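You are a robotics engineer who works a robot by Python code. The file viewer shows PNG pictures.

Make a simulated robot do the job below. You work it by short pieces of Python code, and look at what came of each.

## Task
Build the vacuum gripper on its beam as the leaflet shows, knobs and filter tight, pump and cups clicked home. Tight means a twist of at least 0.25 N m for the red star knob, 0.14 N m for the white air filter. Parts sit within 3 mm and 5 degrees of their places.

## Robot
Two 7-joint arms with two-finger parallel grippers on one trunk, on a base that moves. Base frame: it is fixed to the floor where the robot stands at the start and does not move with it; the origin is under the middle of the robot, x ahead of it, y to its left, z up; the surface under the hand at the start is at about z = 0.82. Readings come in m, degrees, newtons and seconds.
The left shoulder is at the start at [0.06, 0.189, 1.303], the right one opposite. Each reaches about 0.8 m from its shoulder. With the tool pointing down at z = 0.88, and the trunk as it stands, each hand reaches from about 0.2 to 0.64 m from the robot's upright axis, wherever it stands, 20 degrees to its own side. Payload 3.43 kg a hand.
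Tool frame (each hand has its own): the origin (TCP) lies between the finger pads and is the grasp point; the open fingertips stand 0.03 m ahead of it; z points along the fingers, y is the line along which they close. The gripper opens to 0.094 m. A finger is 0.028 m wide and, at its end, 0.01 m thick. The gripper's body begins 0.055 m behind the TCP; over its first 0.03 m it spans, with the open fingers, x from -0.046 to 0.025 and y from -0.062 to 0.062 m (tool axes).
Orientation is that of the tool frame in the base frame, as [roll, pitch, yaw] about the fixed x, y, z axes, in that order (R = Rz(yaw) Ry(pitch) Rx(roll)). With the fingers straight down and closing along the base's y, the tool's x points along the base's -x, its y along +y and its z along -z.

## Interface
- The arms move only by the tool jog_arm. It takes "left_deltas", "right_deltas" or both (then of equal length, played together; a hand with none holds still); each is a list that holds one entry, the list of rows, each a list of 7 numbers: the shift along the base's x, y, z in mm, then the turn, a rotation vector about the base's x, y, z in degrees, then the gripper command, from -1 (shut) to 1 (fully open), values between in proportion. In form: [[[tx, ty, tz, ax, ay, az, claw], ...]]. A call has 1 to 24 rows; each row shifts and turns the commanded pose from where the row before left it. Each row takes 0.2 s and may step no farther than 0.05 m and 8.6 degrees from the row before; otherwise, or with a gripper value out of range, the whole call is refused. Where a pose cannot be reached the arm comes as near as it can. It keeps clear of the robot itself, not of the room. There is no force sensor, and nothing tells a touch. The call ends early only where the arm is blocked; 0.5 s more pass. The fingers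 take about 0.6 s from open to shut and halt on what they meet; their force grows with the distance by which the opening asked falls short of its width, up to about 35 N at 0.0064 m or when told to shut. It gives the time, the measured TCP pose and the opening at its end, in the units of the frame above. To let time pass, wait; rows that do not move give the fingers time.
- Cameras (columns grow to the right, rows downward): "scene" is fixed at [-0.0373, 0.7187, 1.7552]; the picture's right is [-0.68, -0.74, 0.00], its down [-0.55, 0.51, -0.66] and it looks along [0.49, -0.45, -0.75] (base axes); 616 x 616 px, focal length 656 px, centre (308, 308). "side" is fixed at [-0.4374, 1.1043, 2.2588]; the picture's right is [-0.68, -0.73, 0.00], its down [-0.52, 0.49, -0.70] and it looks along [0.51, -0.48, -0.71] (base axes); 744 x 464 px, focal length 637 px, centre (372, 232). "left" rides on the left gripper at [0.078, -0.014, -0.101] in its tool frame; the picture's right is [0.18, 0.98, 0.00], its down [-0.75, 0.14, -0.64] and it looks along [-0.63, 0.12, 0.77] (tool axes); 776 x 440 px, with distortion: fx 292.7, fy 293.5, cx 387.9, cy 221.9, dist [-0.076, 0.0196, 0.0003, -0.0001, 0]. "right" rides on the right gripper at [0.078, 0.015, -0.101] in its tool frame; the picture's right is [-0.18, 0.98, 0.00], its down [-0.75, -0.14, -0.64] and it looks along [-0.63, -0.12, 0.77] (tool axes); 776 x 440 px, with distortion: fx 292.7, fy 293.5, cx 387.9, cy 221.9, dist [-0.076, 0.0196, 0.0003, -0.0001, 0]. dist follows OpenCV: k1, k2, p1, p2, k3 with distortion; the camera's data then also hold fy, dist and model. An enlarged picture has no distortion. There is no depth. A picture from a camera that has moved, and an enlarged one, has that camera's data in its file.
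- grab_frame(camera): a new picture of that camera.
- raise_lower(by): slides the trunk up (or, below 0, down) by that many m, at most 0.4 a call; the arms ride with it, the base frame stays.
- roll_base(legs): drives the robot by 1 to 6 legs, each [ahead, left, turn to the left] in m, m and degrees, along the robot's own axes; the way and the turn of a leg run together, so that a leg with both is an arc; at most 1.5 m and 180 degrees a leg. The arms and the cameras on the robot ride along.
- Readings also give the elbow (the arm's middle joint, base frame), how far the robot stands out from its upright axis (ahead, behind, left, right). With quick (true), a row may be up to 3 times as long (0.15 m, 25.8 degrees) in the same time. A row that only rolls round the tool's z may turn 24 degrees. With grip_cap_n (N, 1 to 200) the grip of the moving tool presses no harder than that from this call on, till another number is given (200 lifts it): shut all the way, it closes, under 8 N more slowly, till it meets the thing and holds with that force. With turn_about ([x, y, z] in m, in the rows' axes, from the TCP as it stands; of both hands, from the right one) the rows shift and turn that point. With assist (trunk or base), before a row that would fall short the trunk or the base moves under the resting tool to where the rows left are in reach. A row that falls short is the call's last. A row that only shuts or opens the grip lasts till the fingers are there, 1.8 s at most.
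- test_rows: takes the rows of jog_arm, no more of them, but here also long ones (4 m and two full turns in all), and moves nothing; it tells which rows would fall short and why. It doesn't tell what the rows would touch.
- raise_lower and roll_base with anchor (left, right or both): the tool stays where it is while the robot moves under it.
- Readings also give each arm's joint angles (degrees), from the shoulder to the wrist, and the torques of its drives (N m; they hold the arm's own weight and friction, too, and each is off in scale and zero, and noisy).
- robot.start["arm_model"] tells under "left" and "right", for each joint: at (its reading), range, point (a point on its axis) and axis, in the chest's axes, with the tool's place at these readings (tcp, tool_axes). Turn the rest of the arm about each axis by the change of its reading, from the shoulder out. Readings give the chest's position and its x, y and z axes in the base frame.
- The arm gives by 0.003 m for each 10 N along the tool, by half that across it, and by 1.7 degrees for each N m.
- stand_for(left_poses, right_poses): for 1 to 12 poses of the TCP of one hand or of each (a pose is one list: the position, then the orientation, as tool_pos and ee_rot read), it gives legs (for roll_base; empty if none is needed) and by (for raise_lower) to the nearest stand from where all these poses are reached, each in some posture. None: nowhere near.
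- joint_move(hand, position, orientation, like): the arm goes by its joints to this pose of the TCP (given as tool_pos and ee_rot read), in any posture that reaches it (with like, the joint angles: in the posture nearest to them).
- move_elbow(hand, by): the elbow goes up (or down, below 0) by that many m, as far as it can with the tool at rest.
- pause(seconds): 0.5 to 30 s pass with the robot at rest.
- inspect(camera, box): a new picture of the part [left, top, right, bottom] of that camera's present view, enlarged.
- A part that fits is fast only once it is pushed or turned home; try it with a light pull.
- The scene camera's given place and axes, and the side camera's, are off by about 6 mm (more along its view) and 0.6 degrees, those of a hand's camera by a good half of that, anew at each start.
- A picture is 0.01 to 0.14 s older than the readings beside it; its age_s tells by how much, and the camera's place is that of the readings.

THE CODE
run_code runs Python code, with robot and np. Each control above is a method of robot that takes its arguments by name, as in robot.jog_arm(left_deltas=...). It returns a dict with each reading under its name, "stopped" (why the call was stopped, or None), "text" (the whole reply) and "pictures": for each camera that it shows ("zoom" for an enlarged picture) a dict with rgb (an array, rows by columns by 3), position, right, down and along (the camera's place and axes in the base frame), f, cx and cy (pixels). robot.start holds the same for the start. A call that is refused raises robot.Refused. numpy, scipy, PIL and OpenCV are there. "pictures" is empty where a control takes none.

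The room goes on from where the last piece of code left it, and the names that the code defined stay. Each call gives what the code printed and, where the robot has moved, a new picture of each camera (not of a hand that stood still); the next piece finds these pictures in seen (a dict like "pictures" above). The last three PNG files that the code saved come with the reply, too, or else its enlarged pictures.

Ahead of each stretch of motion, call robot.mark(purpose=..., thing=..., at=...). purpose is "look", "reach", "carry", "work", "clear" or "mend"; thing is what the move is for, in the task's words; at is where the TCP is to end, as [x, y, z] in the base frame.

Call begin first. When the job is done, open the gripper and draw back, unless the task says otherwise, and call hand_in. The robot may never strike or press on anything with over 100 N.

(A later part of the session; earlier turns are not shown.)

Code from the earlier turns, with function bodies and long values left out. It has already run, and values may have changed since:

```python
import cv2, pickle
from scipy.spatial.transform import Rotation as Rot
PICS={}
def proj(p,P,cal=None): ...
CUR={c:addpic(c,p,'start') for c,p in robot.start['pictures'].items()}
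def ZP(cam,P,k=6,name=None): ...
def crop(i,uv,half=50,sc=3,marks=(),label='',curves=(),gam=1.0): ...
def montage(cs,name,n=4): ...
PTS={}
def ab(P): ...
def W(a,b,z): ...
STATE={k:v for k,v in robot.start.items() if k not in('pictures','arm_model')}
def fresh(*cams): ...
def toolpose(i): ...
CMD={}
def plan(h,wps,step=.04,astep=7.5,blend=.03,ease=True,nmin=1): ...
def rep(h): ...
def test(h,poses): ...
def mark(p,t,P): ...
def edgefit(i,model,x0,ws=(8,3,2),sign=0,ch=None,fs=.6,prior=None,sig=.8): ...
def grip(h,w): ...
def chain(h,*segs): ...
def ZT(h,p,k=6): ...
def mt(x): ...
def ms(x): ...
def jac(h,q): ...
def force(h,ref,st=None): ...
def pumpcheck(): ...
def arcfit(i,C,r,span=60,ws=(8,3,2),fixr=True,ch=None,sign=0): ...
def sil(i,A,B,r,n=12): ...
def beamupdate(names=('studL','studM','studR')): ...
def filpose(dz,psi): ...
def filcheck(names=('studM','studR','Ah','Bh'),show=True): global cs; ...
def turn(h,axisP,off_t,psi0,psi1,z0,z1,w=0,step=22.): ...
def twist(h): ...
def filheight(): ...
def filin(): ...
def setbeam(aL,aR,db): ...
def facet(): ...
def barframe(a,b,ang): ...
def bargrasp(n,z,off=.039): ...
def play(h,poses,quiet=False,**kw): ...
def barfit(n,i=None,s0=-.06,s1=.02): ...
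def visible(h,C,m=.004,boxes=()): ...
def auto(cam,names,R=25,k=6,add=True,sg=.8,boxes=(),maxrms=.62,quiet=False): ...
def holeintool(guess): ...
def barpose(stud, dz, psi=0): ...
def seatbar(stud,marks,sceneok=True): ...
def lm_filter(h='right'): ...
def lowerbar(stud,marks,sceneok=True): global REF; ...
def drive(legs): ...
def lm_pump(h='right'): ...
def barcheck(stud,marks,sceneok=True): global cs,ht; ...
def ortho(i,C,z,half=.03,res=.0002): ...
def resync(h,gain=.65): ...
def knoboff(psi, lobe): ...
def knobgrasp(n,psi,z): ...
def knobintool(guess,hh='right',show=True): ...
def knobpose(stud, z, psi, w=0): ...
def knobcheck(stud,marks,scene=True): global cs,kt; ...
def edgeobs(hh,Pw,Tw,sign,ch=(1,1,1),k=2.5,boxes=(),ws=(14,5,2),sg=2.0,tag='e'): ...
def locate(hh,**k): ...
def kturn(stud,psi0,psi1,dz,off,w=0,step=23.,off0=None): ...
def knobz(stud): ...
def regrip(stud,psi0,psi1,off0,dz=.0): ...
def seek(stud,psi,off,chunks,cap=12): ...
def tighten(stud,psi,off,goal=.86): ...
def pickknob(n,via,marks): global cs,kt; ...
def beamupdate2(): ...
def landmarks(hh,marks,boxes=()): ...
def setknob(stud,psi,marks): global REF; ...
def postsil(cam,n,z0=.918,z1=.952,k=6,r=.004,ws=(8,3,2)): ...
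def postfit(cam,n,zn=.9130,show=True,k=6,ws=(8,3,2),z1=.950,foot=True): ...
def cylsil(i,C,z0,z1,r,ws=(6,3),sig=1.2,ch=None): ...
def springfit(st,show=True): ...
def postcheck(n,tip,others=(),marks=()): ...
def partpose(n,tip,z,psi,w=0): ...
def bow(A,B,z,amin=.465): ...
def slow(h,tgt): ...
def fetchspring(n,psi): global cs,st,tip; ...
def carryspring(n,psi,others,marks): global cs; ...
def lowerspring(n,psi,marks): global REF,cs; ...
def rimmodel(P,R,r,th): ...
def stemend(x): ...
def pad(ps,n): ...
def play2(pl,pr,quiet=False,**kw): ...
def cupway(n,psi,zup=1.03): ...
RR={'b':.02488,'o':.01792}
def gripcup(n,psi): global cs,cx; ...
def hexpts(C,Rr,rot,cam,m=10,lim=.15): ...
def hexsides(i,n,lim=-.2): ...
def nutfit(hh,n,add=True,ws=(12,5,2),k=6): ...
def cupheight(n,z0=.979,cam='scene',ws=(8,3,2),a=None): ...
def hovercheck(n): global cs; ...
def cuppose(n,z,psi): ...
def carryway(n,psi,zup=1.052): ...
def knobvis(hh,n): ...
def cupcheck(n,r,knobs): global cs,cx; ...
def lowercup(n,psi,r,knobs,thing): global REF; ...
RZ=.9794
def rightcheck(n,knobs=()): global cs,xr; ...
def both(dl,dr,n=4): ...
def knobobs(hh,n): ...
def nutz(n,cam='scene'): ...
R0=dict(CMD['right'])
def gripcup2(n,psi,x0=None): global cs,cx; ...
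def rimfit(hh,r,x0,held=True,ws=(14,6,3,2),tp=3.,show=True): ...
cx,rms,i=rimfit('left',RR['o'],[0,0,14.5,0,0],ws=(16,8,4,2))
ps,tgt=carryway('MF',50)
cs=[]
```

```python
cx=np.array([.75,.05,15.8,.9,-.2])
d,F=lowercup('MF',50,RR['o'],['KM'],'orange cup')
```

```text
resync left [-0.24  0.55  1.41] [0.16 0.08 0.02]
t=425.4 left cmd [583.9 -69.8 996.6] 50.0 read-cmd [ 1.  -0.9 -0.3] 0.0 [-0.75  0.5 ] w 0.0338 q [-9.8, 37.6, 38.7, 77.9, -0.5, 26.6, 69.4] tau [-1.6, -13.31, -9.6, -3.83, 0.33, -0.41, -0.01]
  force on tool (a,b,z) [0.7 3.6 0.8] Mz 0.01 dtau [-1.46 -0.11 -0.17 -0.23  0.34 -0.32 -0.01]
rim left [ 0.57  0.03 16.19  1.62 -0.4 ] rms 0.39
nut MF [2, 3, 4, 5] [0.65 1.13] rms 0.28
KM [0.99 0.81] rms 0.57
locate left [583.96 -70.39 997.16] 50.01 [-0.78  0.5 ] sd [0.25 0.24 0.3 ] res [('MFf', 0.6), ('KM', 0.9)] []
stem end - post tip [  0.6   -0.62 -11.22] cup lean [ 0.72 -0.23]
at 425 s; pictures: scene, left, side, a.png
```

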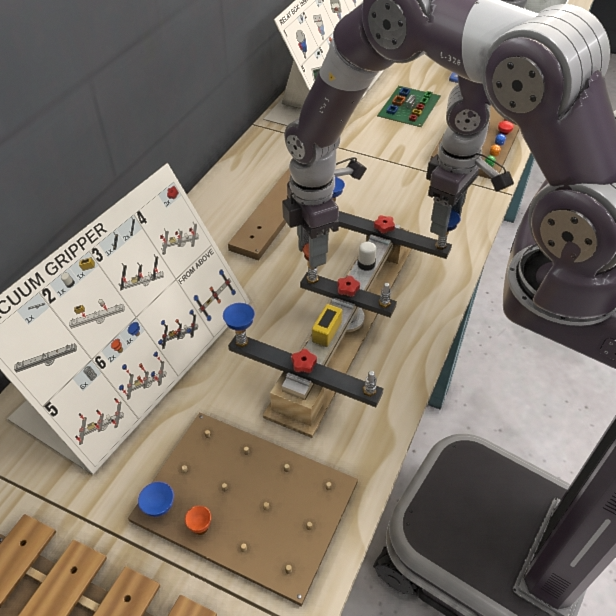

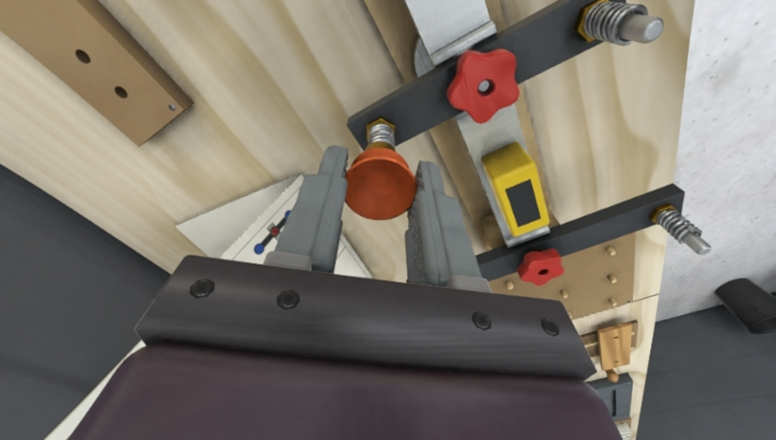

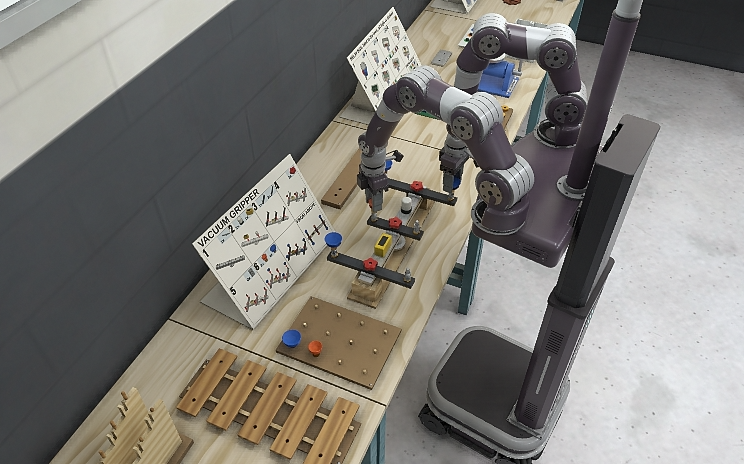

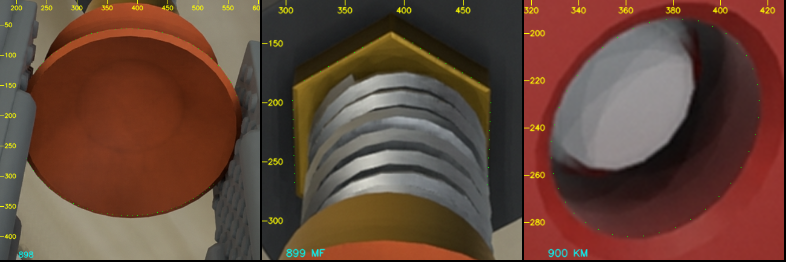

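```python
L0=dict(CMD['left']); REF=STATE
mark('work','orange cup',L0['P']-[0,0,.003])
pl=[(L0['P']+[0,0,z/1e3],L0['R'],0) for z in(-2,-4.5,-7,-9,-10.8)]; pr=[(R0['P']+[0,0,z/1e3],R0['R'],0) for z in(-.3,-1.3,-2.3,-3.2,-4.)]
play2(pl,pr); force('left',REF); force('right',REF)
d=cupcheck('MF',RR['o'],['KM'])
cs=[]
for n in ['RN','MN','LN','LF']: nutz(n)
j=ZP('scene',np.r_[PTS['MF'][:2],.95],6); cs.append(crop(j,proj(j,np.r_[PTS['MF'][:2],.94]),half=130,sc=1))
montage([cv2.resize(c,(260,260)) for c in cs],'b.png',5)
```

```text
t=426.6 left cmd [583.9 -69.8 985.8] 50.0 read-cmd [ 0.4 -0.1  8.2] 0.0 [-0.68  0.44] w 0.0338 q [-9.6, 38.6, 38.6, 77.2, -0.3, 26.5, 69.0] tau [-2.96, -5.09, -4.7, -2.17, 0.61, -1.33, 0.0]
t=426.6 right cmd [ 403.1 -250.5  987.8] -10.0 read-cmd [-0.3 -2.2  4.5] 0.2 [-0.13 -0.18] w 0.0472 q [-22.3, 20.5, 52.3, 103.2, -0.8, 4.2, 23.9] tau [0.17, -7.63, -6.51, -1.39, 0.05, -0.3, 0.47]
  force on tool (a,b,z) [-2.7  4.4 22.6] Mz -0.01 dtau [-1.36  8.22  4.9   1.66  0.28 -0.92  0.01]
  force on tool (a,b,z) [ 1.6 -3.6  7.5] Mz 0.06 dtau [-0.98  2.    2.1   0.67  0.13  0.13  0.05]
rim left [ 0.56  0.09 16.14  1.77 -0.22] rms 0.28
nut MF [2, 3, 4, 5] [ 1.48 -0.04] rms 0.24
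KM [ 1.66 -0.39] rms 0.58
locate left [584.09 -69.9  994.07] 49.99 [-0.76  0.39] sd [0.26 0.24 0.28] res [('MFf', 0.8), ('KM', 1.0)] []
stem end - post tip [  0.71  -0.33 -14.26] cup lean [ 0.73 -0.58]
RN nut dz,lat [-0.03 -0.5 ] 0.07
MN nut dz,lat [-0.14 -0.29] 0.02
LN nut dz,lat [-0.05  0.02] 0.09
LF nut dz,lat [-0.6  -0.07] 0.03
at 427 s; pictures: scene, left, side, a.png, b.png
```

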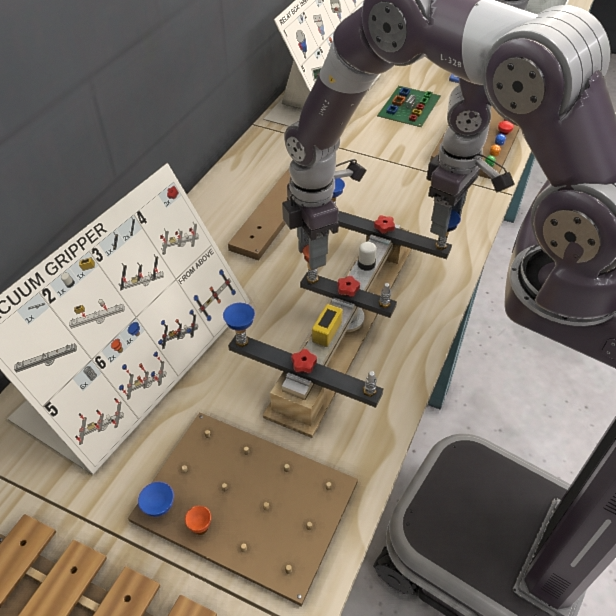

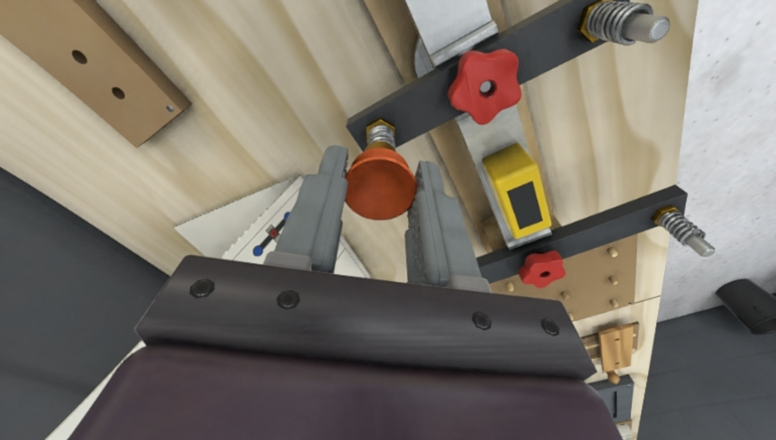

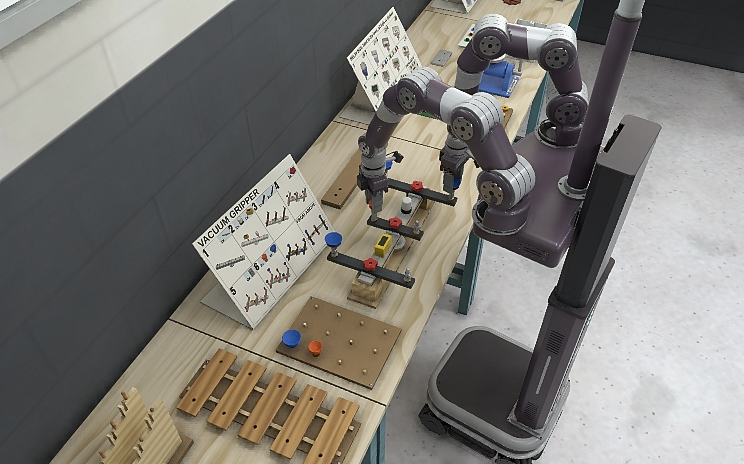

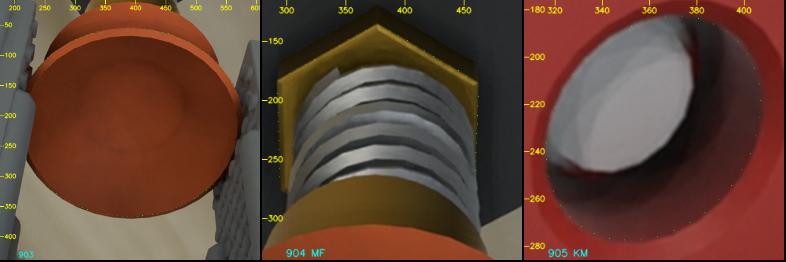

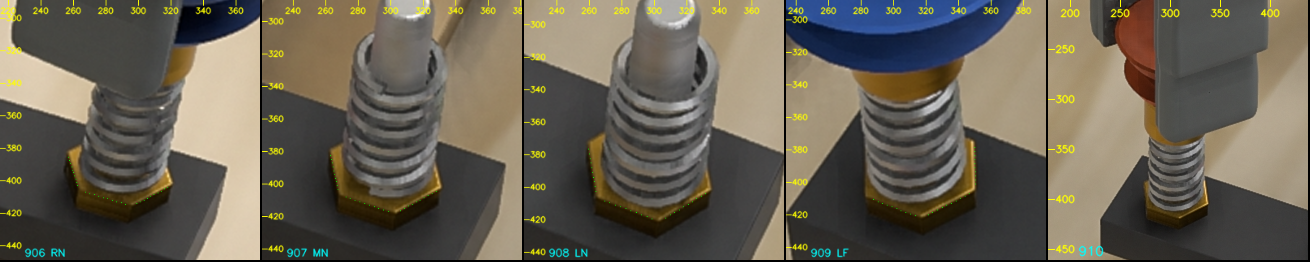

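```python
pl=[(L0['P']+[0,0,z/1e3],L0['R'],0) for z in(-8,-5.2,-2.6,-.7)]; pr=[(R0['P']+[0,0,z/1e3],R0['R'],0) for z in(-2.7,-1.4,-.2,0)]
play2(pl,pr); force('left',REF); force('right',REF)
d=cupcheck('MF',RR['o'],['KM'])
cs=[]
for n in ['RN','MN','LN','LF','MF']: nutz(n)
j=ZP('scene',np.r_[PTS['MF'][:2],.95],6); cs.append(crop(j,proj(j,np.r_[PTS['MF'][:2],.94]),half=130,sc=1))
montage([cv2.resize(c,(220,220)) for c in cs],'b.png',6)
```

```text
t=427.6 left cmd [583.9 -69.8 995.9] 50.0 read-cmd [ 0.3  0.2 -1.8] 0.1 [-0.64  0.01] w 0.0338 q [-9.6, 37.7, 39.0, 78.0, -0.1, 25.9, 68.8] tau [0.1, -16.34, -10.36, -3.36, 0.06, 0.16, -0.06]
t=427.6 right cmd [ 403.1 -250.5  991.8] -10.0 read-cmd [-0.2 -2.3  0.5] 0.2 [-0.23 -0.16] w 0.0472 q [-22.3, 19.9, 52.4, 103.9, 0.2, 3.9, 22.9] tau [1.52, -10.45, -8.46, -1.86, -0.05, -0.4, 0.34]
  force on tool (a,b,z) [ 3.6 -5.5 -9. ] Mz 0.03 dtau [ 1.7  -3.03 -0.76  0.47 -0.27  0.57 -0.05]
  force on tool (a,b,z) [ 0.9  1.4 -2.2] Mz -0.02 dtau [ 0.37 -0.82  0.15  0.2   0.03  0.03 -0.08]
rim left [ 0.62  0.   16.06  1.63  0.2 ] rms 0.3
nut MF [2, 3, 4, 5] [0.92 0.53] rms 0.22
KM [0.92 0.14] rms 0.75
locate left [584.05 -69.39 994.13] 50.0 [-0.7   0.12] sd [0.26 0.27 0.28] res [('MFf', 1.0), ('KM', 1.2)] []
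stem end - post tip [  0.52  -0.31 -14.12] cup lean [ 0.42 -1.08]
RN nut dz,lat [ 0.02 -0.52] 0.03
MN nut dz,lat [-0.24 -0.27] 0.15
LN nut dz,lat [-0.08  0.01] 0.02
LF nut dz,lat [-0.55 -0.06] 0.01
MF nut dz,lat [-0.79 -0.36] 0.14
at 428 s; pictures: scene, side, a.png, b.png
```

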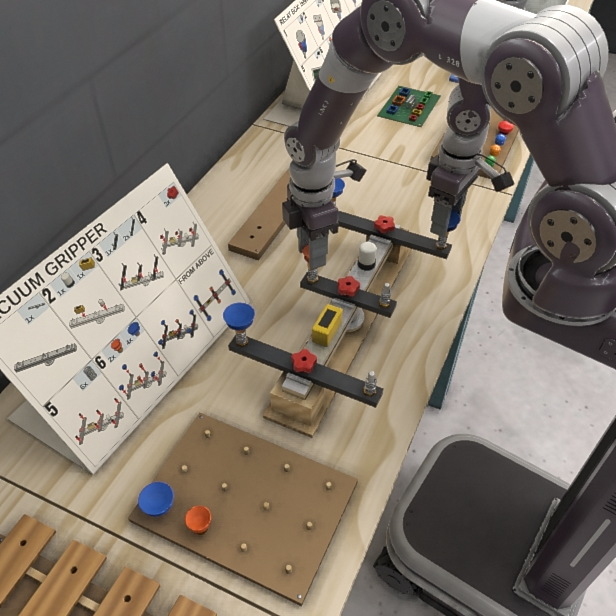

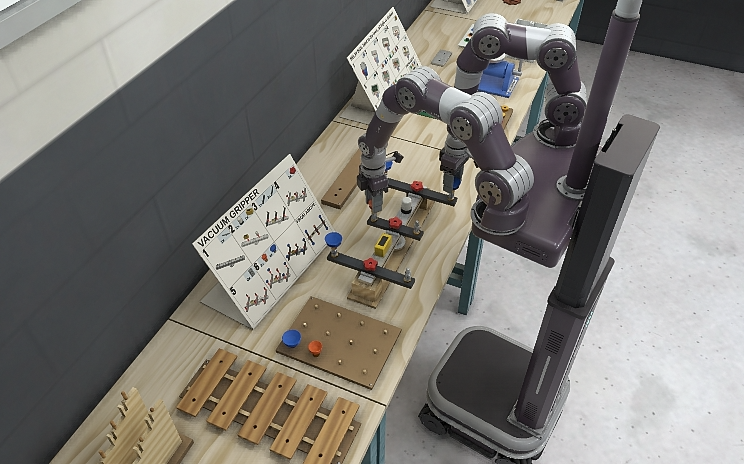

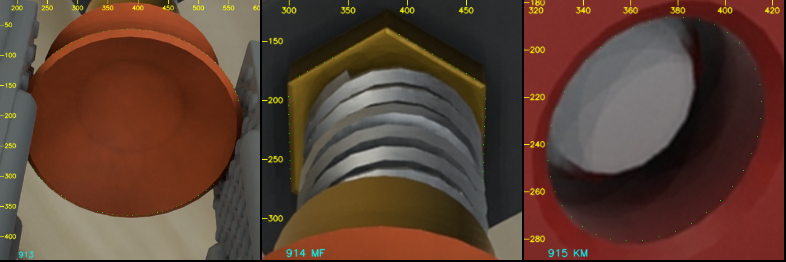

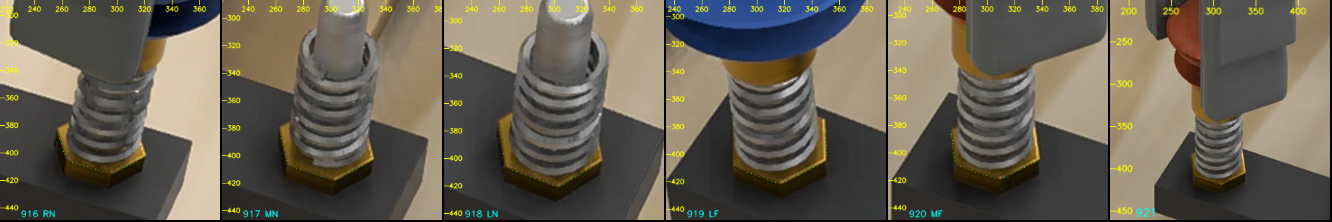

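```python
mark('clear','cups',CMD['left']['P']+[0,0,.04])
play2(grip('left',.048),grip('right',.062),quiet=True)
pl,tgt=cupway('b4',50,1.045); test('left',pl)
tr=np.r_[PTS['RF'][:2],RZ+.039]; A=CMD['right']['P']
pr=chain('right',lambda:plan('right',[(np.r_[A[:2],1.04],-10,.062),(np.r_[A[:2]+(tr[:2]-A[:2])*.15,1.05],-10,.062),(np.r_[A[:2]+(tr[:2]-A[:2])*.85,1.05],-10,.062),(tr+[0,0,.012],-10,.062)],blend=.02,step=.024),slow('right',tr)); test('right',pr)
print(np.array([(ab(p[0])*1e3).round(0) for p in pr[:5]]),np.array([(ab(p[0])*1e3).round(0) for p in pl[:4]]))
mark('reach','blue cup',tgt)
play2(pl,pr)
gripcup2('b4',50); c1=cs
fresh('right'); cs=[]; nutfit('right','RF',ws=(24,10,5,2)); P,R=locate('right')
xr,rms,i=rimfit('right',RR['b'],np.r_[R.T@(np.r_[PTS['RF'][:2],RZ]-P)*1e3,0,0],held=False); print('rim',(ab(P+R@xr[:3]/1e3)*1e3).round(2))
montage([cv2.resize(c,(330,330)) for c in c1+cs],'b.png',4)
```

```text
20 rows: every row is in reach
17 rows: every row is in reach
[[ 403. -251. 1004.]
 [ 404. -251. 1025.]
 [ 413. -250. 1041.]
 [ 432. -250. 1048.]
 [ 454. -250. 1050.]] [[ 584.  -70. 1017.]
 [ 585.  -54. 1040.]
 [ 588.  -18. 1045.]
 [ 591.   20. 1045.]]
t=434.1 left cmd [619.7 382.1 907.3] 50.0 read-cmd [ 0.9  0.3 -1.8] 0.1 [0.06 0.08] w 0.0608 q [46.5, 79.7, 16.5, 38.4, 0.0, 45.3, 12.6] tau [-0.15, -18.28, -9.76, -4.27, -0.02, -0.08, -0.05]
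t=434.1 right cmd [ 626.5 -250.1 1018.4] -10.0 read-cmd [0.9 0.6 1.6] 0.2 [-0.31 -0.05] w 0.0624 q [-16.3, 50.3, 25.7, 63.0, 0.0, 41.2, 17.0] tau [1.2, -15.1, -9.55, -3.29, -0.03, -0.05, 0.36]
rim left [-0.27  0.85 38.52  0.02 -0.14] rms 0.21
t=436.4 left cmd [619.3 382.7 883.8] 50.0 read-cmd [-1.5  0.4 -1.3] 0.1 [-0.33 -0.24] w 0.0479 q [46.7, 85.6, 14.1, 34.5, 0.1, 46.2, 12.4] tau [0.07, -17.94, -10.09, -4.59, -0.02, -0.07, -0.01]
rim left [ 1.16 -0.27 12.22 -0.26 -3.55] rms 0.22
stem end [-1.07 -0.11 48.15]
by cup - cmd [ 0.96  0.56 -3.28]
nut RF [1, 2, 3] [ 0.17 -0.13] rms 0.26
locate right [ 625.92 -249.28 1018.69] -9.73 [-0.31 -0.03] sd [0.35 0.27 0.67] res [('RFf', 0.1)] []
rim right [-1.82 -0.58 40.55  0.03 -0.52] rms 0.18
rim [ 627.41 -250.18  978.13]
at 436 s; pictures: scene, right, left, side, b.png
```

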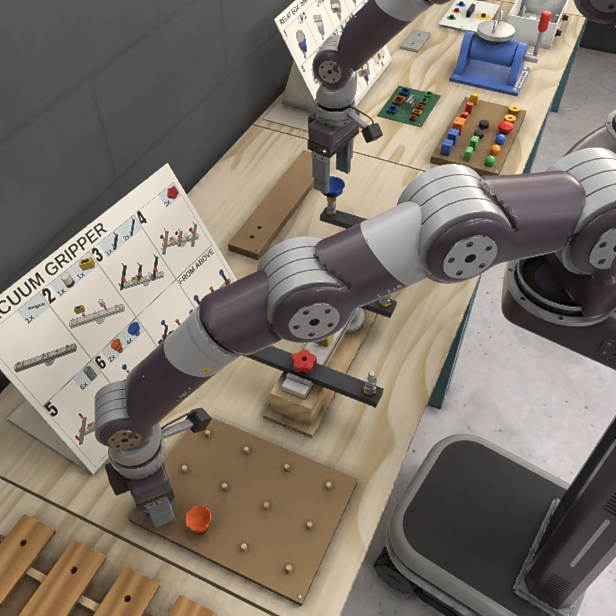

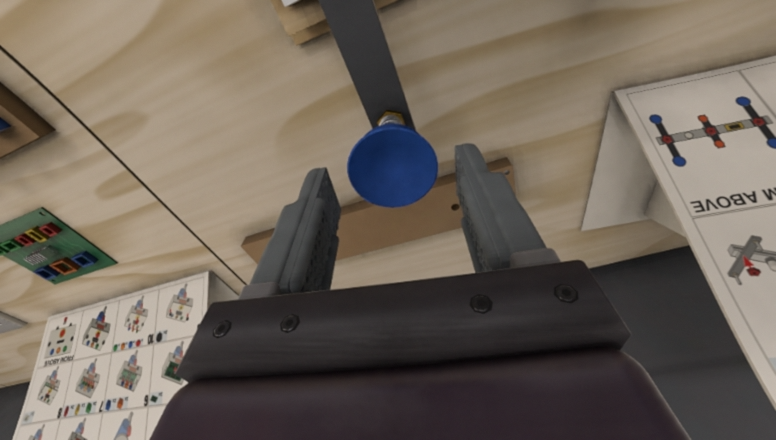

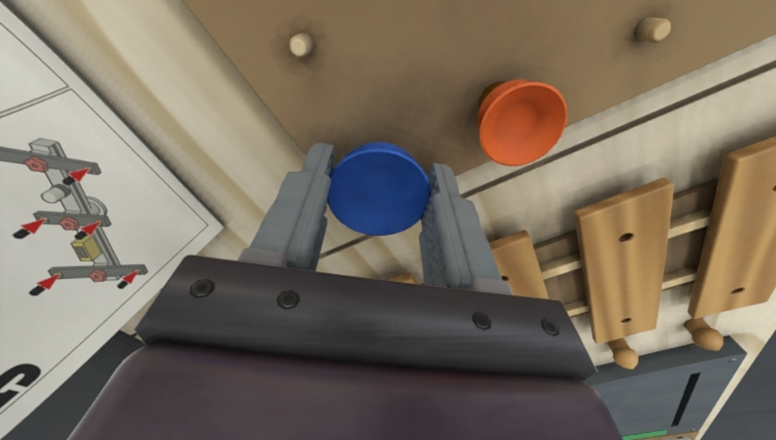

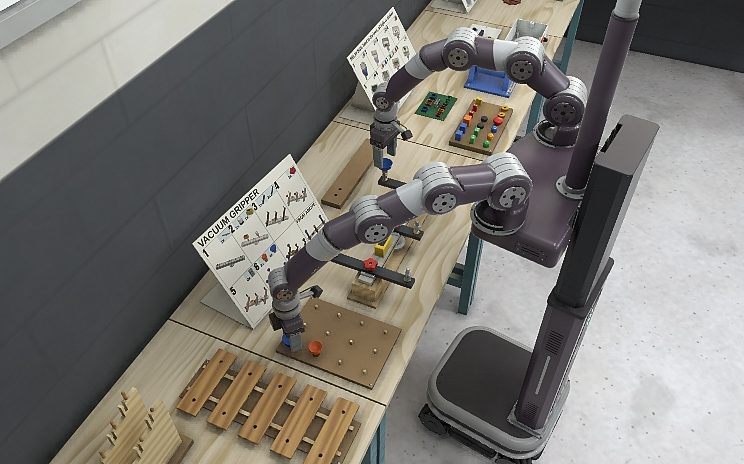

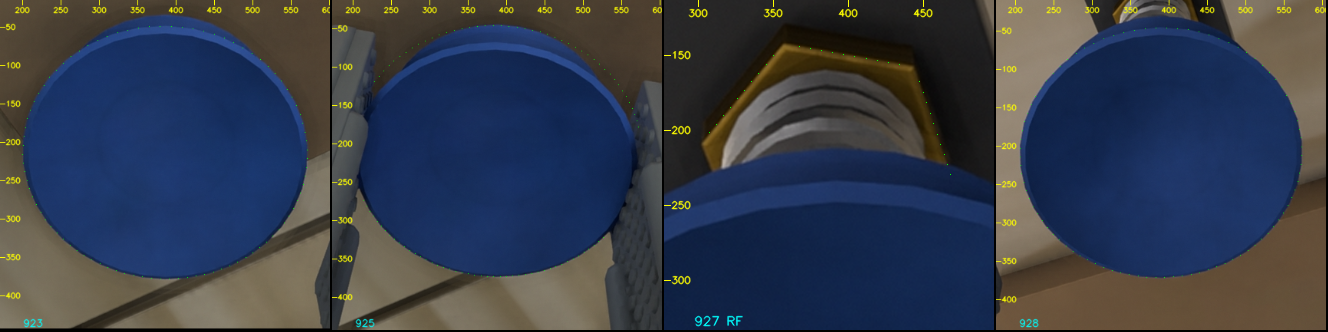

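```python
CMD['left']['P']=CMD['left']['P']-(W(.96e-3,.56e-3,-3.28e-3)-W(0,0,0))*[.4,.4,.7]
cs=[]; cx,rms,i=rimfit('left',RR['b'],[-1.2,0,13.8,0,0],ws=(7,4,2)); print((stemend(cx)*1e3).round(2))
P,R=toolpose(CUR['left']); Pe=PTS['b4']-R@(cx[:3]/1e3); print('by cup - cmd',(ab(Pe-CMD['left']['P'])*1e3).round(2))
montage(cs,'b.png',2)
```

```text
rim left [-1.91  0.09 14.18  0.05 -0.15] rms 0.18
[-2.    0.06 50.18]
by cup - cmd [-0.72 -2.01 -1.29]
at 436 s; pictures: b.png
```

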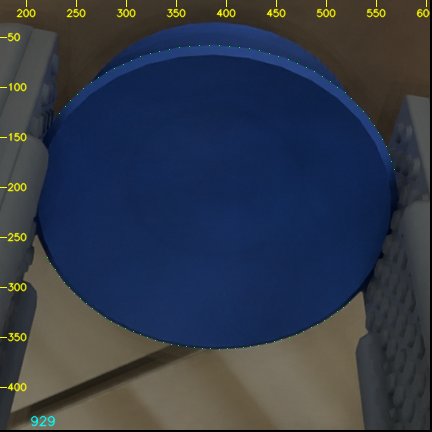

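```python
CMD['left']['P']=CMD['left']['P']+(Pe-CMD['left']['P'])*[.3,.3,.6]
ps,tgt=carryway('LN',70,1.04); test('left',ps); print(np.array([(ab(p[0])*1e3).round(0) for p in ps]))
mark('carry','blue cup',tgt)
play('left',ps); rep('right')
_nf=nutfit
def cupcheck(n,r,knobs):
    global cs,cx
    fresh('left','scene'); cs=[]; x,rms,i=rimfit('left',r,cx,ws=(9,5,3,2)); assert rms<.6; cx=x
    for k in knobs:
        if knobvis('left',k): knobobs('left',k)
    locate('left',quiet=True); nutfit('left',n,ws=(18,8,4,2))
    P,R=locate('left'); d=(ab(P+R@stemend(cx))-ab(PTS[n]))*1e3; ax=R@Rot.from_rotvec(np.radians([cx[3],cx[4],0])).apply([0,0,1.])
    print('stem end - post tip',d.round(2),'cup lean',np.degrees(ab(ax)[:2]).round(2))
    montage([cv2.resize(c,(260,260)) for c in cs],'a.png',5); return d
d=cupcheck('LN',RR['b'],['KL'])
fresh('right'); cs=[]; nutfit('right','RF',ws=(18,8,4,2)); P,R=locate('right')
xr,rms,i=rimfit('right',RR['b'],xr,held=False); print('rim',(ab(P+R@xr[:3]/1e3)*1e3).round(2))
cupheight('RN',.978); cupheight('LF',.978); cupheight('MF',.978)
montage([cv2.resize(c,(260,260)) for c in cs],'b.png',5)
```

```text
19 rows: every row is in reach
[[ 619.  382.  890.]
 [ 619.  382.  897.]
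 [ 619.  382.  918.]
 [ 619.  382.  955.]
 [ 618.  380.  991.]
 [ 607.  367. 1022.]
 [ 589.  343. 1039.]
 [ 566.  314. 1040.]
 [ 543.  285. 1040.]
 [ 520.  256. 1040.]
 [ 496.  226. 1040.]
 [ 473.  197. 1040.]
 [ 450.  168. 1040.]
 [ 427.  139. 1038.]
 [ 411.  118. 1031.]
 [ 403.  108. 1026.]
 [ 403.  108. 1022.]
 [ 403.  108. 1018.]
 [ 403.  108. 1014.]]
t=441.1 left cmd [ 403.4  108.3 1013.7] 70.0 read-cmd [ 1.1 -0.5 -1.2] -0.2 [-0.09  0.03] w 0.0479 q [22.3, 4.5, 62.9, 112.1, 5.2, 0.4, 51.3] tau [0.0, -7.52, -6.86, -1.04, -0.01, -0.06, -0.06]
t=441.1 right cmd [ 626.5 -250.1 1018.4] -10.0 read-cmd [0.7 0.2 1.6] 0.2 [-0.31 -0.05] w 0.0624 q [-16.4, 50.5, 25.6, 62.8, 0.0, 41.3, 17.1] tau [1.24, -14.95, -9.66, -3.26, -0.04, -0.01, 0.38]
rim left [-1.97  0.09 14.36 -0.05 -0.23] rms 0.2
KL [0.76 0.49] rms 0.46
nut LN [3, 4, 5] [-0.09 -0.41] rms 0.45
locate left [ 405.29  107.93 1012.54] 69.73 [-0.09  0.  ] sd [0.28 0.25 0.26] res [('KL', 0.9), ('LNf', 0.6)] []
stem end - post tip [ 1.85 -0.1   5.98] cup lean [-0.06  0.24]
nut RF [1, 2, 3] [ 0.18 -0.15] rms 0.21
locate right [ 625.85 -249.62 1018.59] -9.73 [-0.31 -0.02] sd [0.35 0.27 0.67] res [('RFf', 0.1)] []
rim right [-1.85 -0.23 40.49 -0.03 -0.56] rms 0.18
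rim [ 627.41 -250.17  978.09]
RN scene rim z 978.76 lat -0.64 rms 0.29 | nut z 914.19 lat -0.53 0.04 | rim over nut 64.57
LF scene rim z 978.42 lat -0.18 rms 0.27 | nut z 913.65 lat -0.06 0.12 | rim over nut 64.77
MF scene rim z 978.2 lat -0.43 rms 0.21 | nut z 913.34 lat -0.41 0.2 | rim over nut 64.86
at 441 s; pictures: scene, left, side, a.png, b.png
```

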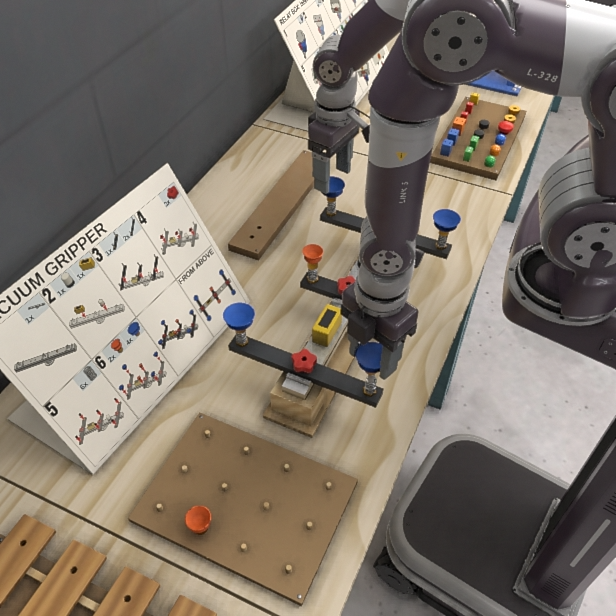

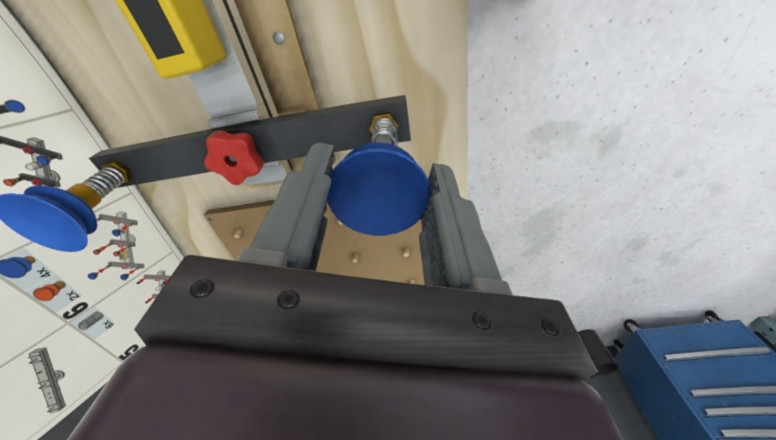

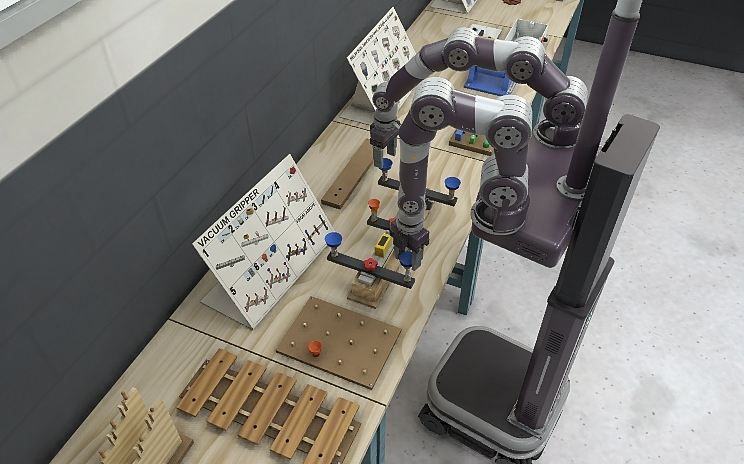

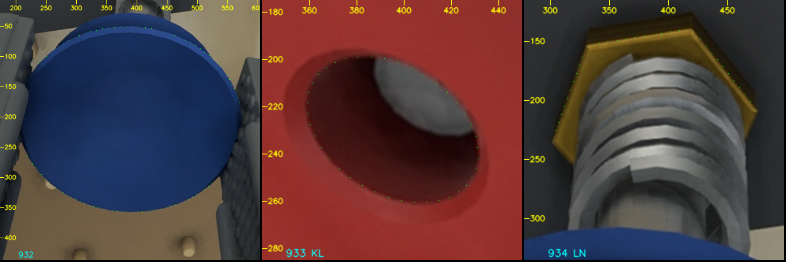

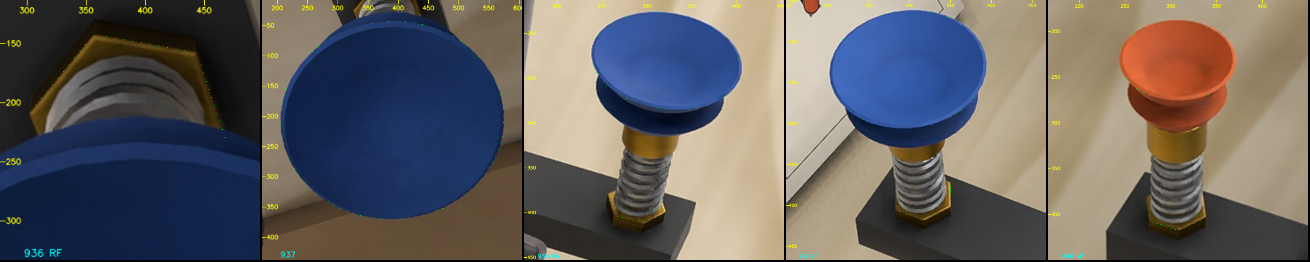

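```python
resync('left',.8); REF0=STATE
P,R=toolpose(CUR['right']); g=CMD['right']['P']+R@np.r_[xr[:2]*.7,xr[2]-15]/1e3
pl=[cuppose('LN',z,70) for z in(.960,.957,.954,.950,.947,.9445)]
pr=plan('right',[(g,-10,.057)],step=.0058); print(len(pr))
mark('carry','blue cup',pl[-1][0])
play2(pl,pr,quiet=True); REF1=STATE; force('left',REF0)
mark('reach','blue cup',g)
play('right',grip('right',0)); REF=STATE; force('right',REF1)
d=cupcheck('LN',RR['b'],['KL'])
def rightcheck(n,knobs=()):
    global cs,xr
    fresh('right'); cs=[]
    for k in knobs:
        if knobvis('right',k): knobobs('right',k)
    locate('right',quiet=True); nutfit('right',n,ws=(22,10,5,2))
    P,R=locate('right'); xr,rms,i=rimfit('right',RR['b'],np.r_[xr[:2]*.3,14.5,0,0] if xr[2]>25 else xr,ws=(10,5,3,2)); print('right rim',(ab(P+R@xr[:3]/1e3)*1e3).round(2),'stem end',(ab(P+R@stemend(xr))*1e3).round(2))
    montage([cv2.resize(c,(260,260)) for c in cs],'b.png',4)
rightcheck('RF',['KR'])
```

```text
resync left [ 1.86 -0.33 -1.15] [ 0.12  0.04 -0.27]
6
  force on tool (a,b,z) [ 2.  -1.   1.6] Mz -0.02 dtau [ 0.21  2.15  0.57  1.18 -0.03  0.33  0.04]
t=444.0 right cmd [ 627.6 -250.5  992.9] -10.0 read-cmd [-0.9 -1.3  1. ] 0.2 [0.03 0.2 ] w 0.0472 q [-16.2, 54.2, 25.8, 60.7, 0.3, 39.1, 16.7] tau [1.23, -15.0, -9.53, -3.43, -0.07, -0.07, 0.36]
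  force on tool (a,b,z) [-2.   0.1  0.9] Mz -0.0 dtau [ 0.18  0.37 -0.08 -0.37 -0.05 -0.02  0.  ]
rim left [-1.98  0.05 14.36 -0.06 -0.27] rms 0.21
KL [ 0.12 -0.65] rms 0.26
nut LN [3, 4, 5] [-0.04 -0.52] rms 0.45
locate left [402.8  108.96 994.54] 70.21 [ 0.31 -0.56] sd [0.28 0.24 0.25] res [('KL', 1.1), ('LNf', 0.8)] []
stem end - post tip [ -0.26   0.47 -12.04] cup lean [ 0.34 -0.29]
nut RF [1, 2, 3] [ 0.37 -0.77] rms 0.07
locate right [ 627.14 -250.68  993.21] -9.84 [0.01 0.21] sd [0.33 0.24 0.57] res [('RFf', 0.1)] []
rim right [ 0.21 -0.04 14.34  0.01 -0.54] rms 0.22
right rim [ 626.93 -250.63  978.87] stem end [ 627.27 -250.56  942.88]
at 444 s; pictures: scene, right, left, side, a.png, b.png
```

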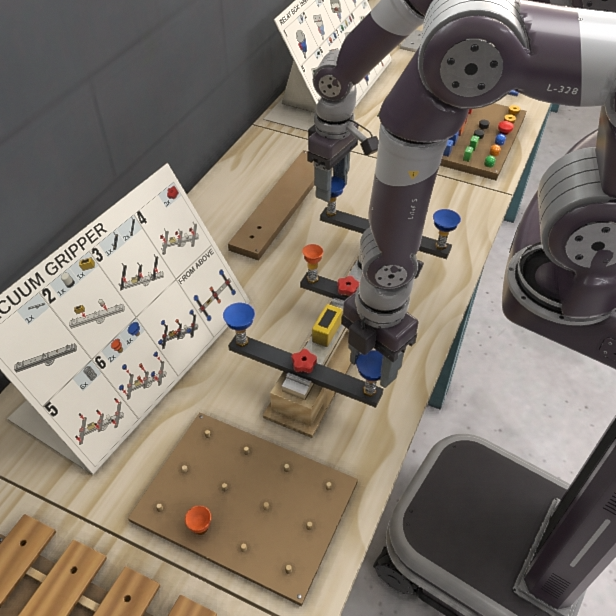

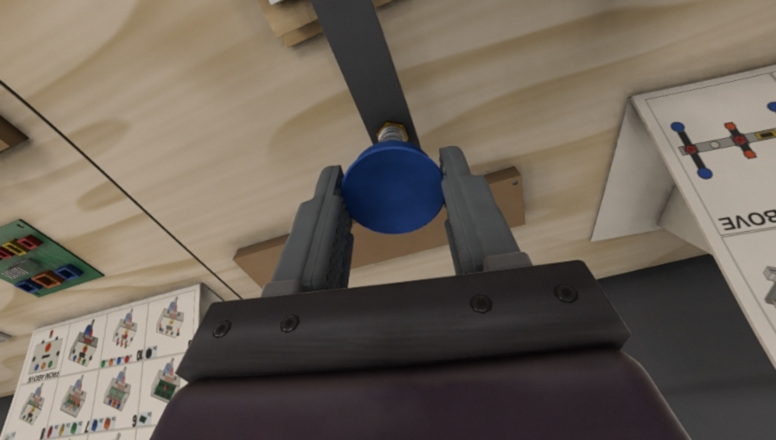

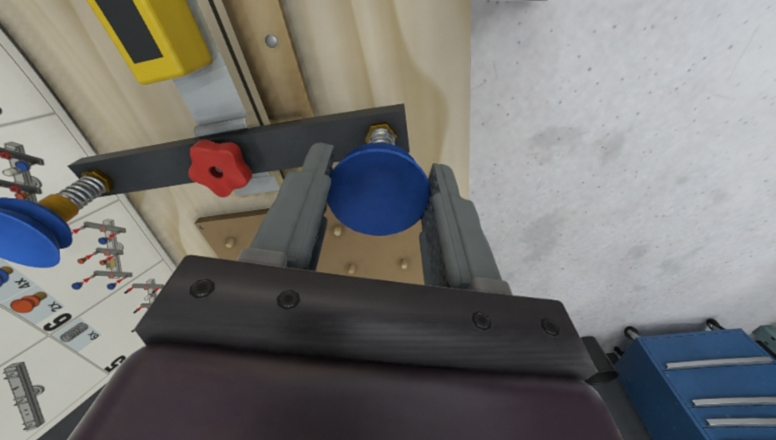

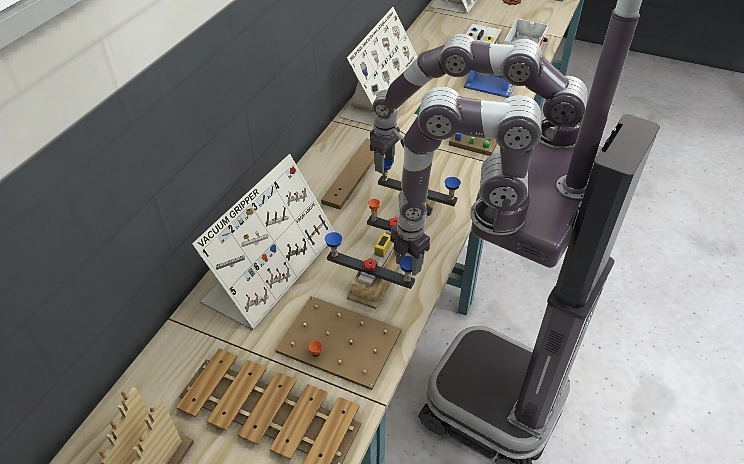

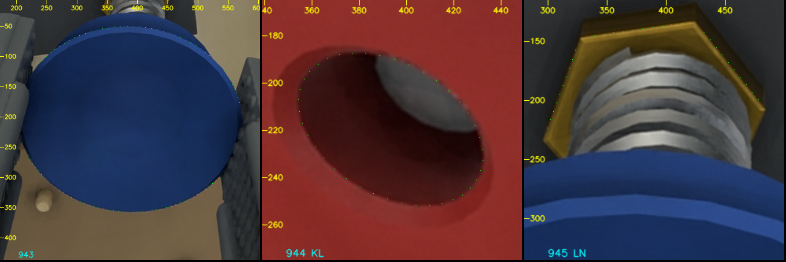

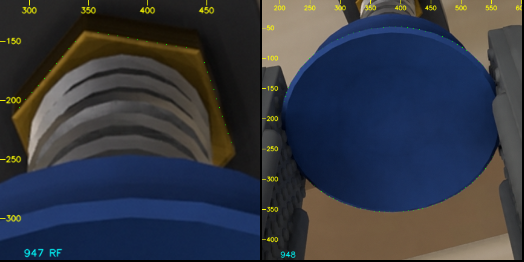

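```python
L0=dict(CMD['left']); R0=dict(CMD['right'])
z0={k:STATE[k+'_tool_pos'][2] for k in('left','right')}
mark('work','blue cups',L0['P']-[0,0,.003])
pl=[(L0['P']+[0,0,z/1e3],L0['R'],0) for z in(-1.8,-3.8,-5.8,-7.5,-9.)]; pr=[(R0['P']+[0,0,z/1e3],R0['R'],0) for z in(-1.2,-3.5,-5.8,-7.9,-9.7)]
play2(pl,pr); force('left',REF); force('right',REF); print({k:round((STATE[k+'_tool_pos'][2]-z0[k])*1e3,2) for k in z0})
d=cupcheck('LN',RR['b'],['KL']); rightcheck('RF')
c1=cs; cs=[]
for n in ['RN','RF','LN','LF']: nutz(n)
montage([cv2.resize(c,(220,220)) for c in c1+cs],'b.png',6)
```

```text
t=445.2 left cmd [403.4 108.2 985.9] 70.0 read-cmd [-1.1  0.9  6.1] 0.5 [ 0.28 -0.42] w 0.0479 q [22.8, 0.7, 75.0, 102.2, 11.0, 2.0, 45.6] tau [0.47, -0.56, -0.72, 2.62, -0.08, 0.83, -0.09]
t=445.2 right cmd [ 627.6 -250.5  983.2] -10.0 read-cmd [-0.7 -0.5  9.7] 0.2 [0.02 0.1 ] w 0.0472 q [-16.2, 55.5, 25.3, 59.5, 0.2, 39.8, 16.8] tau [2.26, -6.96, -4.43, -1.38, -0.37, -0.97, 0.32]
  force on tool (a,b,z) [ 4.6  0.3 19. ] Mz 0.06 dtau [ 0.04  5.07  5.62  2.74 -0.06  0.48 -0.07]
  force on tool (a,b,z) [-4.8  1.6 19. ] Mz -0.04 dtau [ 1.03  8.04  5.1   2.05 -0.3  -0.9  -0.04]
{'left': -3.1, 'right': -1.0}
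rim left [-2.03 -0.01 14.35 -0.33 -0.49] rms 0.19
KL [0.52 0.34] rms 0.49
nut LN [3, 4, 5] [-0.17 -0.72] rms 0.47
locate left [403.26 108.63 992.4 ] 70.25 [ 0.23 -0.4 ] sd [0.27 0.23 0.25] res [('KL', 1.6), ('LNf', 1.0)] []
stem end - post tip [  0.1    0.5  -14.15] cup lean [0.08 0.17]
nut RF [1, 2, 3] [ 0.12 -0.69] rms 0.23
locate right [ 627.17 -250.34  992.23] -9.74 [-0.04  0.11] sd [0.33 0.24 0.57] res [('RFf', 0.1)] []
rim right [ 0.26 -0.03 14.21  0.08 -0.15] rms 0.19
right rim [ 626.89 -250.29  978.02] stem end [ 626.95 -250.29  942.02]
RN nut dz,lat [ 0.05 -0.51] 0.04
RF nut dz,lat [-0.69 -0.54] 0.05
LN nut dz,lat [-0.26  0.23] 0.15
LF nut dz,lat [-0.69  0.09] 0.07
at 445 s; pictures: scene, side, a.png, b.png
```

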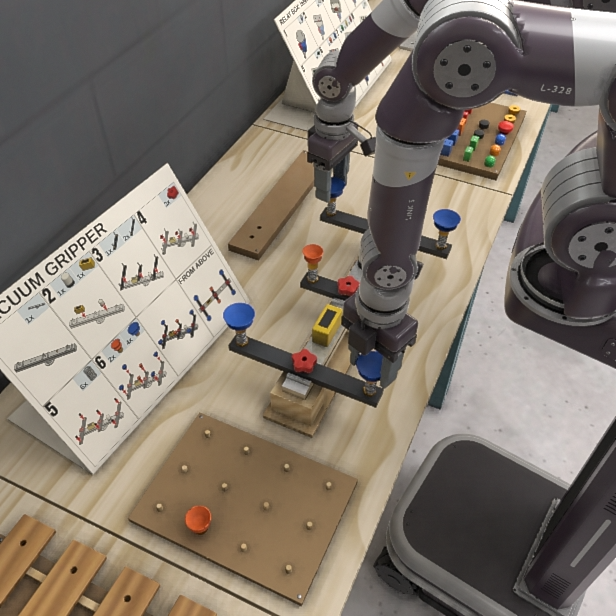

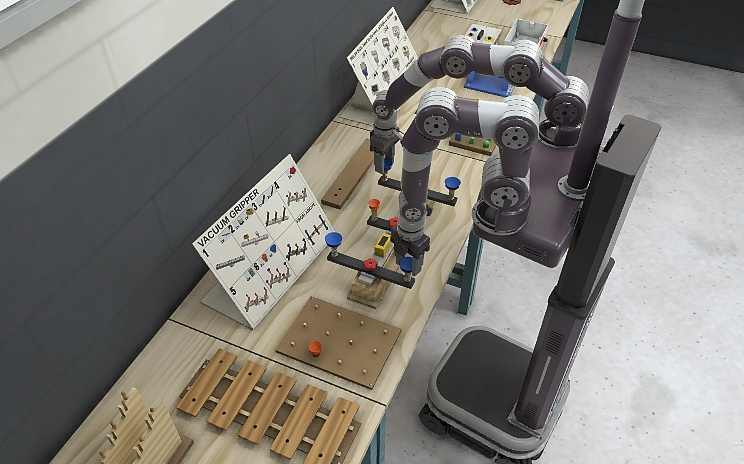

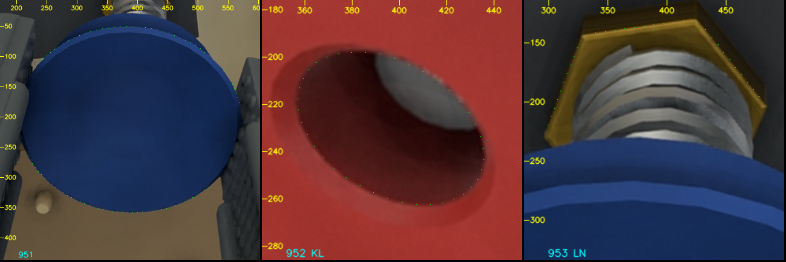

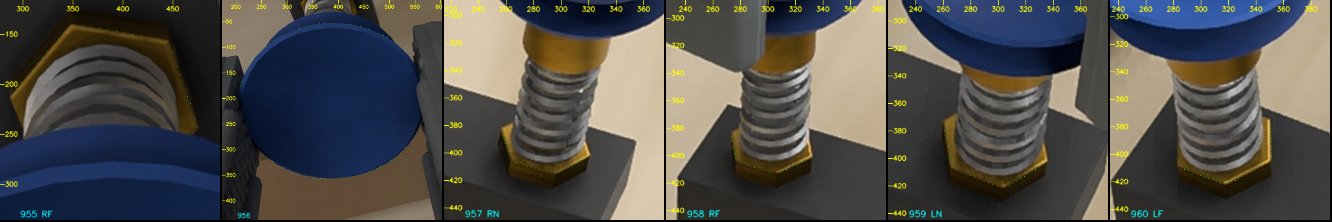

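```python
pl=[(L0['P']+[0,0,z/1e3],L0['R'],0) for z in(-6.8,-4.6,-2.6,-1.0)]; pr=[(R0['P']+[0,0,z/1e3],R0['R'],0) for z in(-6.8,-3.8,-1.0,1.1)]
play2(pl,pr); force('left',REF); force('right',REF); print({k:round((STATE[k+'_tool_pos'][2]-z0[k])*1e3,2) for k in z0})
d=cupcheck('LN',RR['b'],['KL']); rightcheck('RF')
c1=cs; cs=[]
for n in ['RN','RF','LN','LF']: nutz(n)
montage([cv2.resize(c,(220,220)) for c in c1+cs],'b.png',6)
```

```text
t=446.3 left cmd [403.4 108.2 993.9] 70.0 read-cmd [ 0.7  0.5 -0.9] 0.5 [-0.17 -0.47] w 0.0479 q [23.0, -0.5, 75.2, 102.9, 11.1, 2.4, 45.3] tau [0.72, -8.35, -8.71, -1.39, -0.06, -0.18, -0.08]
t=446.3 right cmd [ 627.6 -250.5  994. ] -10.0 read-cmd [-0.2 -0.5 -1.4] 0.3 [-0.21 -0.06] w 0.0472 q [-16.2, 54.3, 25.8, 60.6, 0.2, 39.3, 16.8] tau [2.07, -18.47, -12.4, -5.0, -0.58, -0.12, 0.41]
  force on tool (a,b,z) [-1.  -1.9 -8.3] Mz 0.04 dtau [ 0.29 -2.72 -2.37 -1.27 -0.04 -0.53 -0.06]
  force on tool (a,b,z) [-0.9  1.8 -7.1] Mz 0.03 dtau [ 0.84 -3.47 -2.87 -1.57 -0.51 -0.05  0.05]
{'left': -2.1, 'right': -1.3}
rim left [-2.    0.04 14.24 -0.4  -0.58] rms 0.22
KL [-0.17  0.17] rms 0.21
nut LN [3, 4, 5] [ 0.29 -0.28] rms 0.48
locate left [403.81 108.46 992.83] 70.31 [-0.13 -0.51] sd [0.27 0.23 0.25] res [('KL', 0.6), ('LNf', 0.4)] []
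stem end - post tip [  0.25   0.3  -13.63] cup lean [-0.31  0.18]
nut RF [1, 2, 3] [ 0.31 -0.93] rms 0.12
locate right [ 627.59 -250.22  992.05] -9.69 [-0.25  0.01] sd [0.33 0.25 0.56] res [('RFf', 0.1)] []
rim right [ 0.28 -0.03 14.2   0.04 -0.12] rms 0.18
right rim [ 627.25 -250.2   977.85] stem end [ 627.17 -250.23  941.85]
RN nut dz,lat [ 0.61 -0.72] 0.08
RF nut dz,lat [-0.98 -0.74] 0.06
LN nut dz,lat [ 0.54 -0.02] 0.03
LF nut dz,lat [-1.04 -0.11] 0.02
at 446 s; pictures: scene, side, a.png, b.png
```

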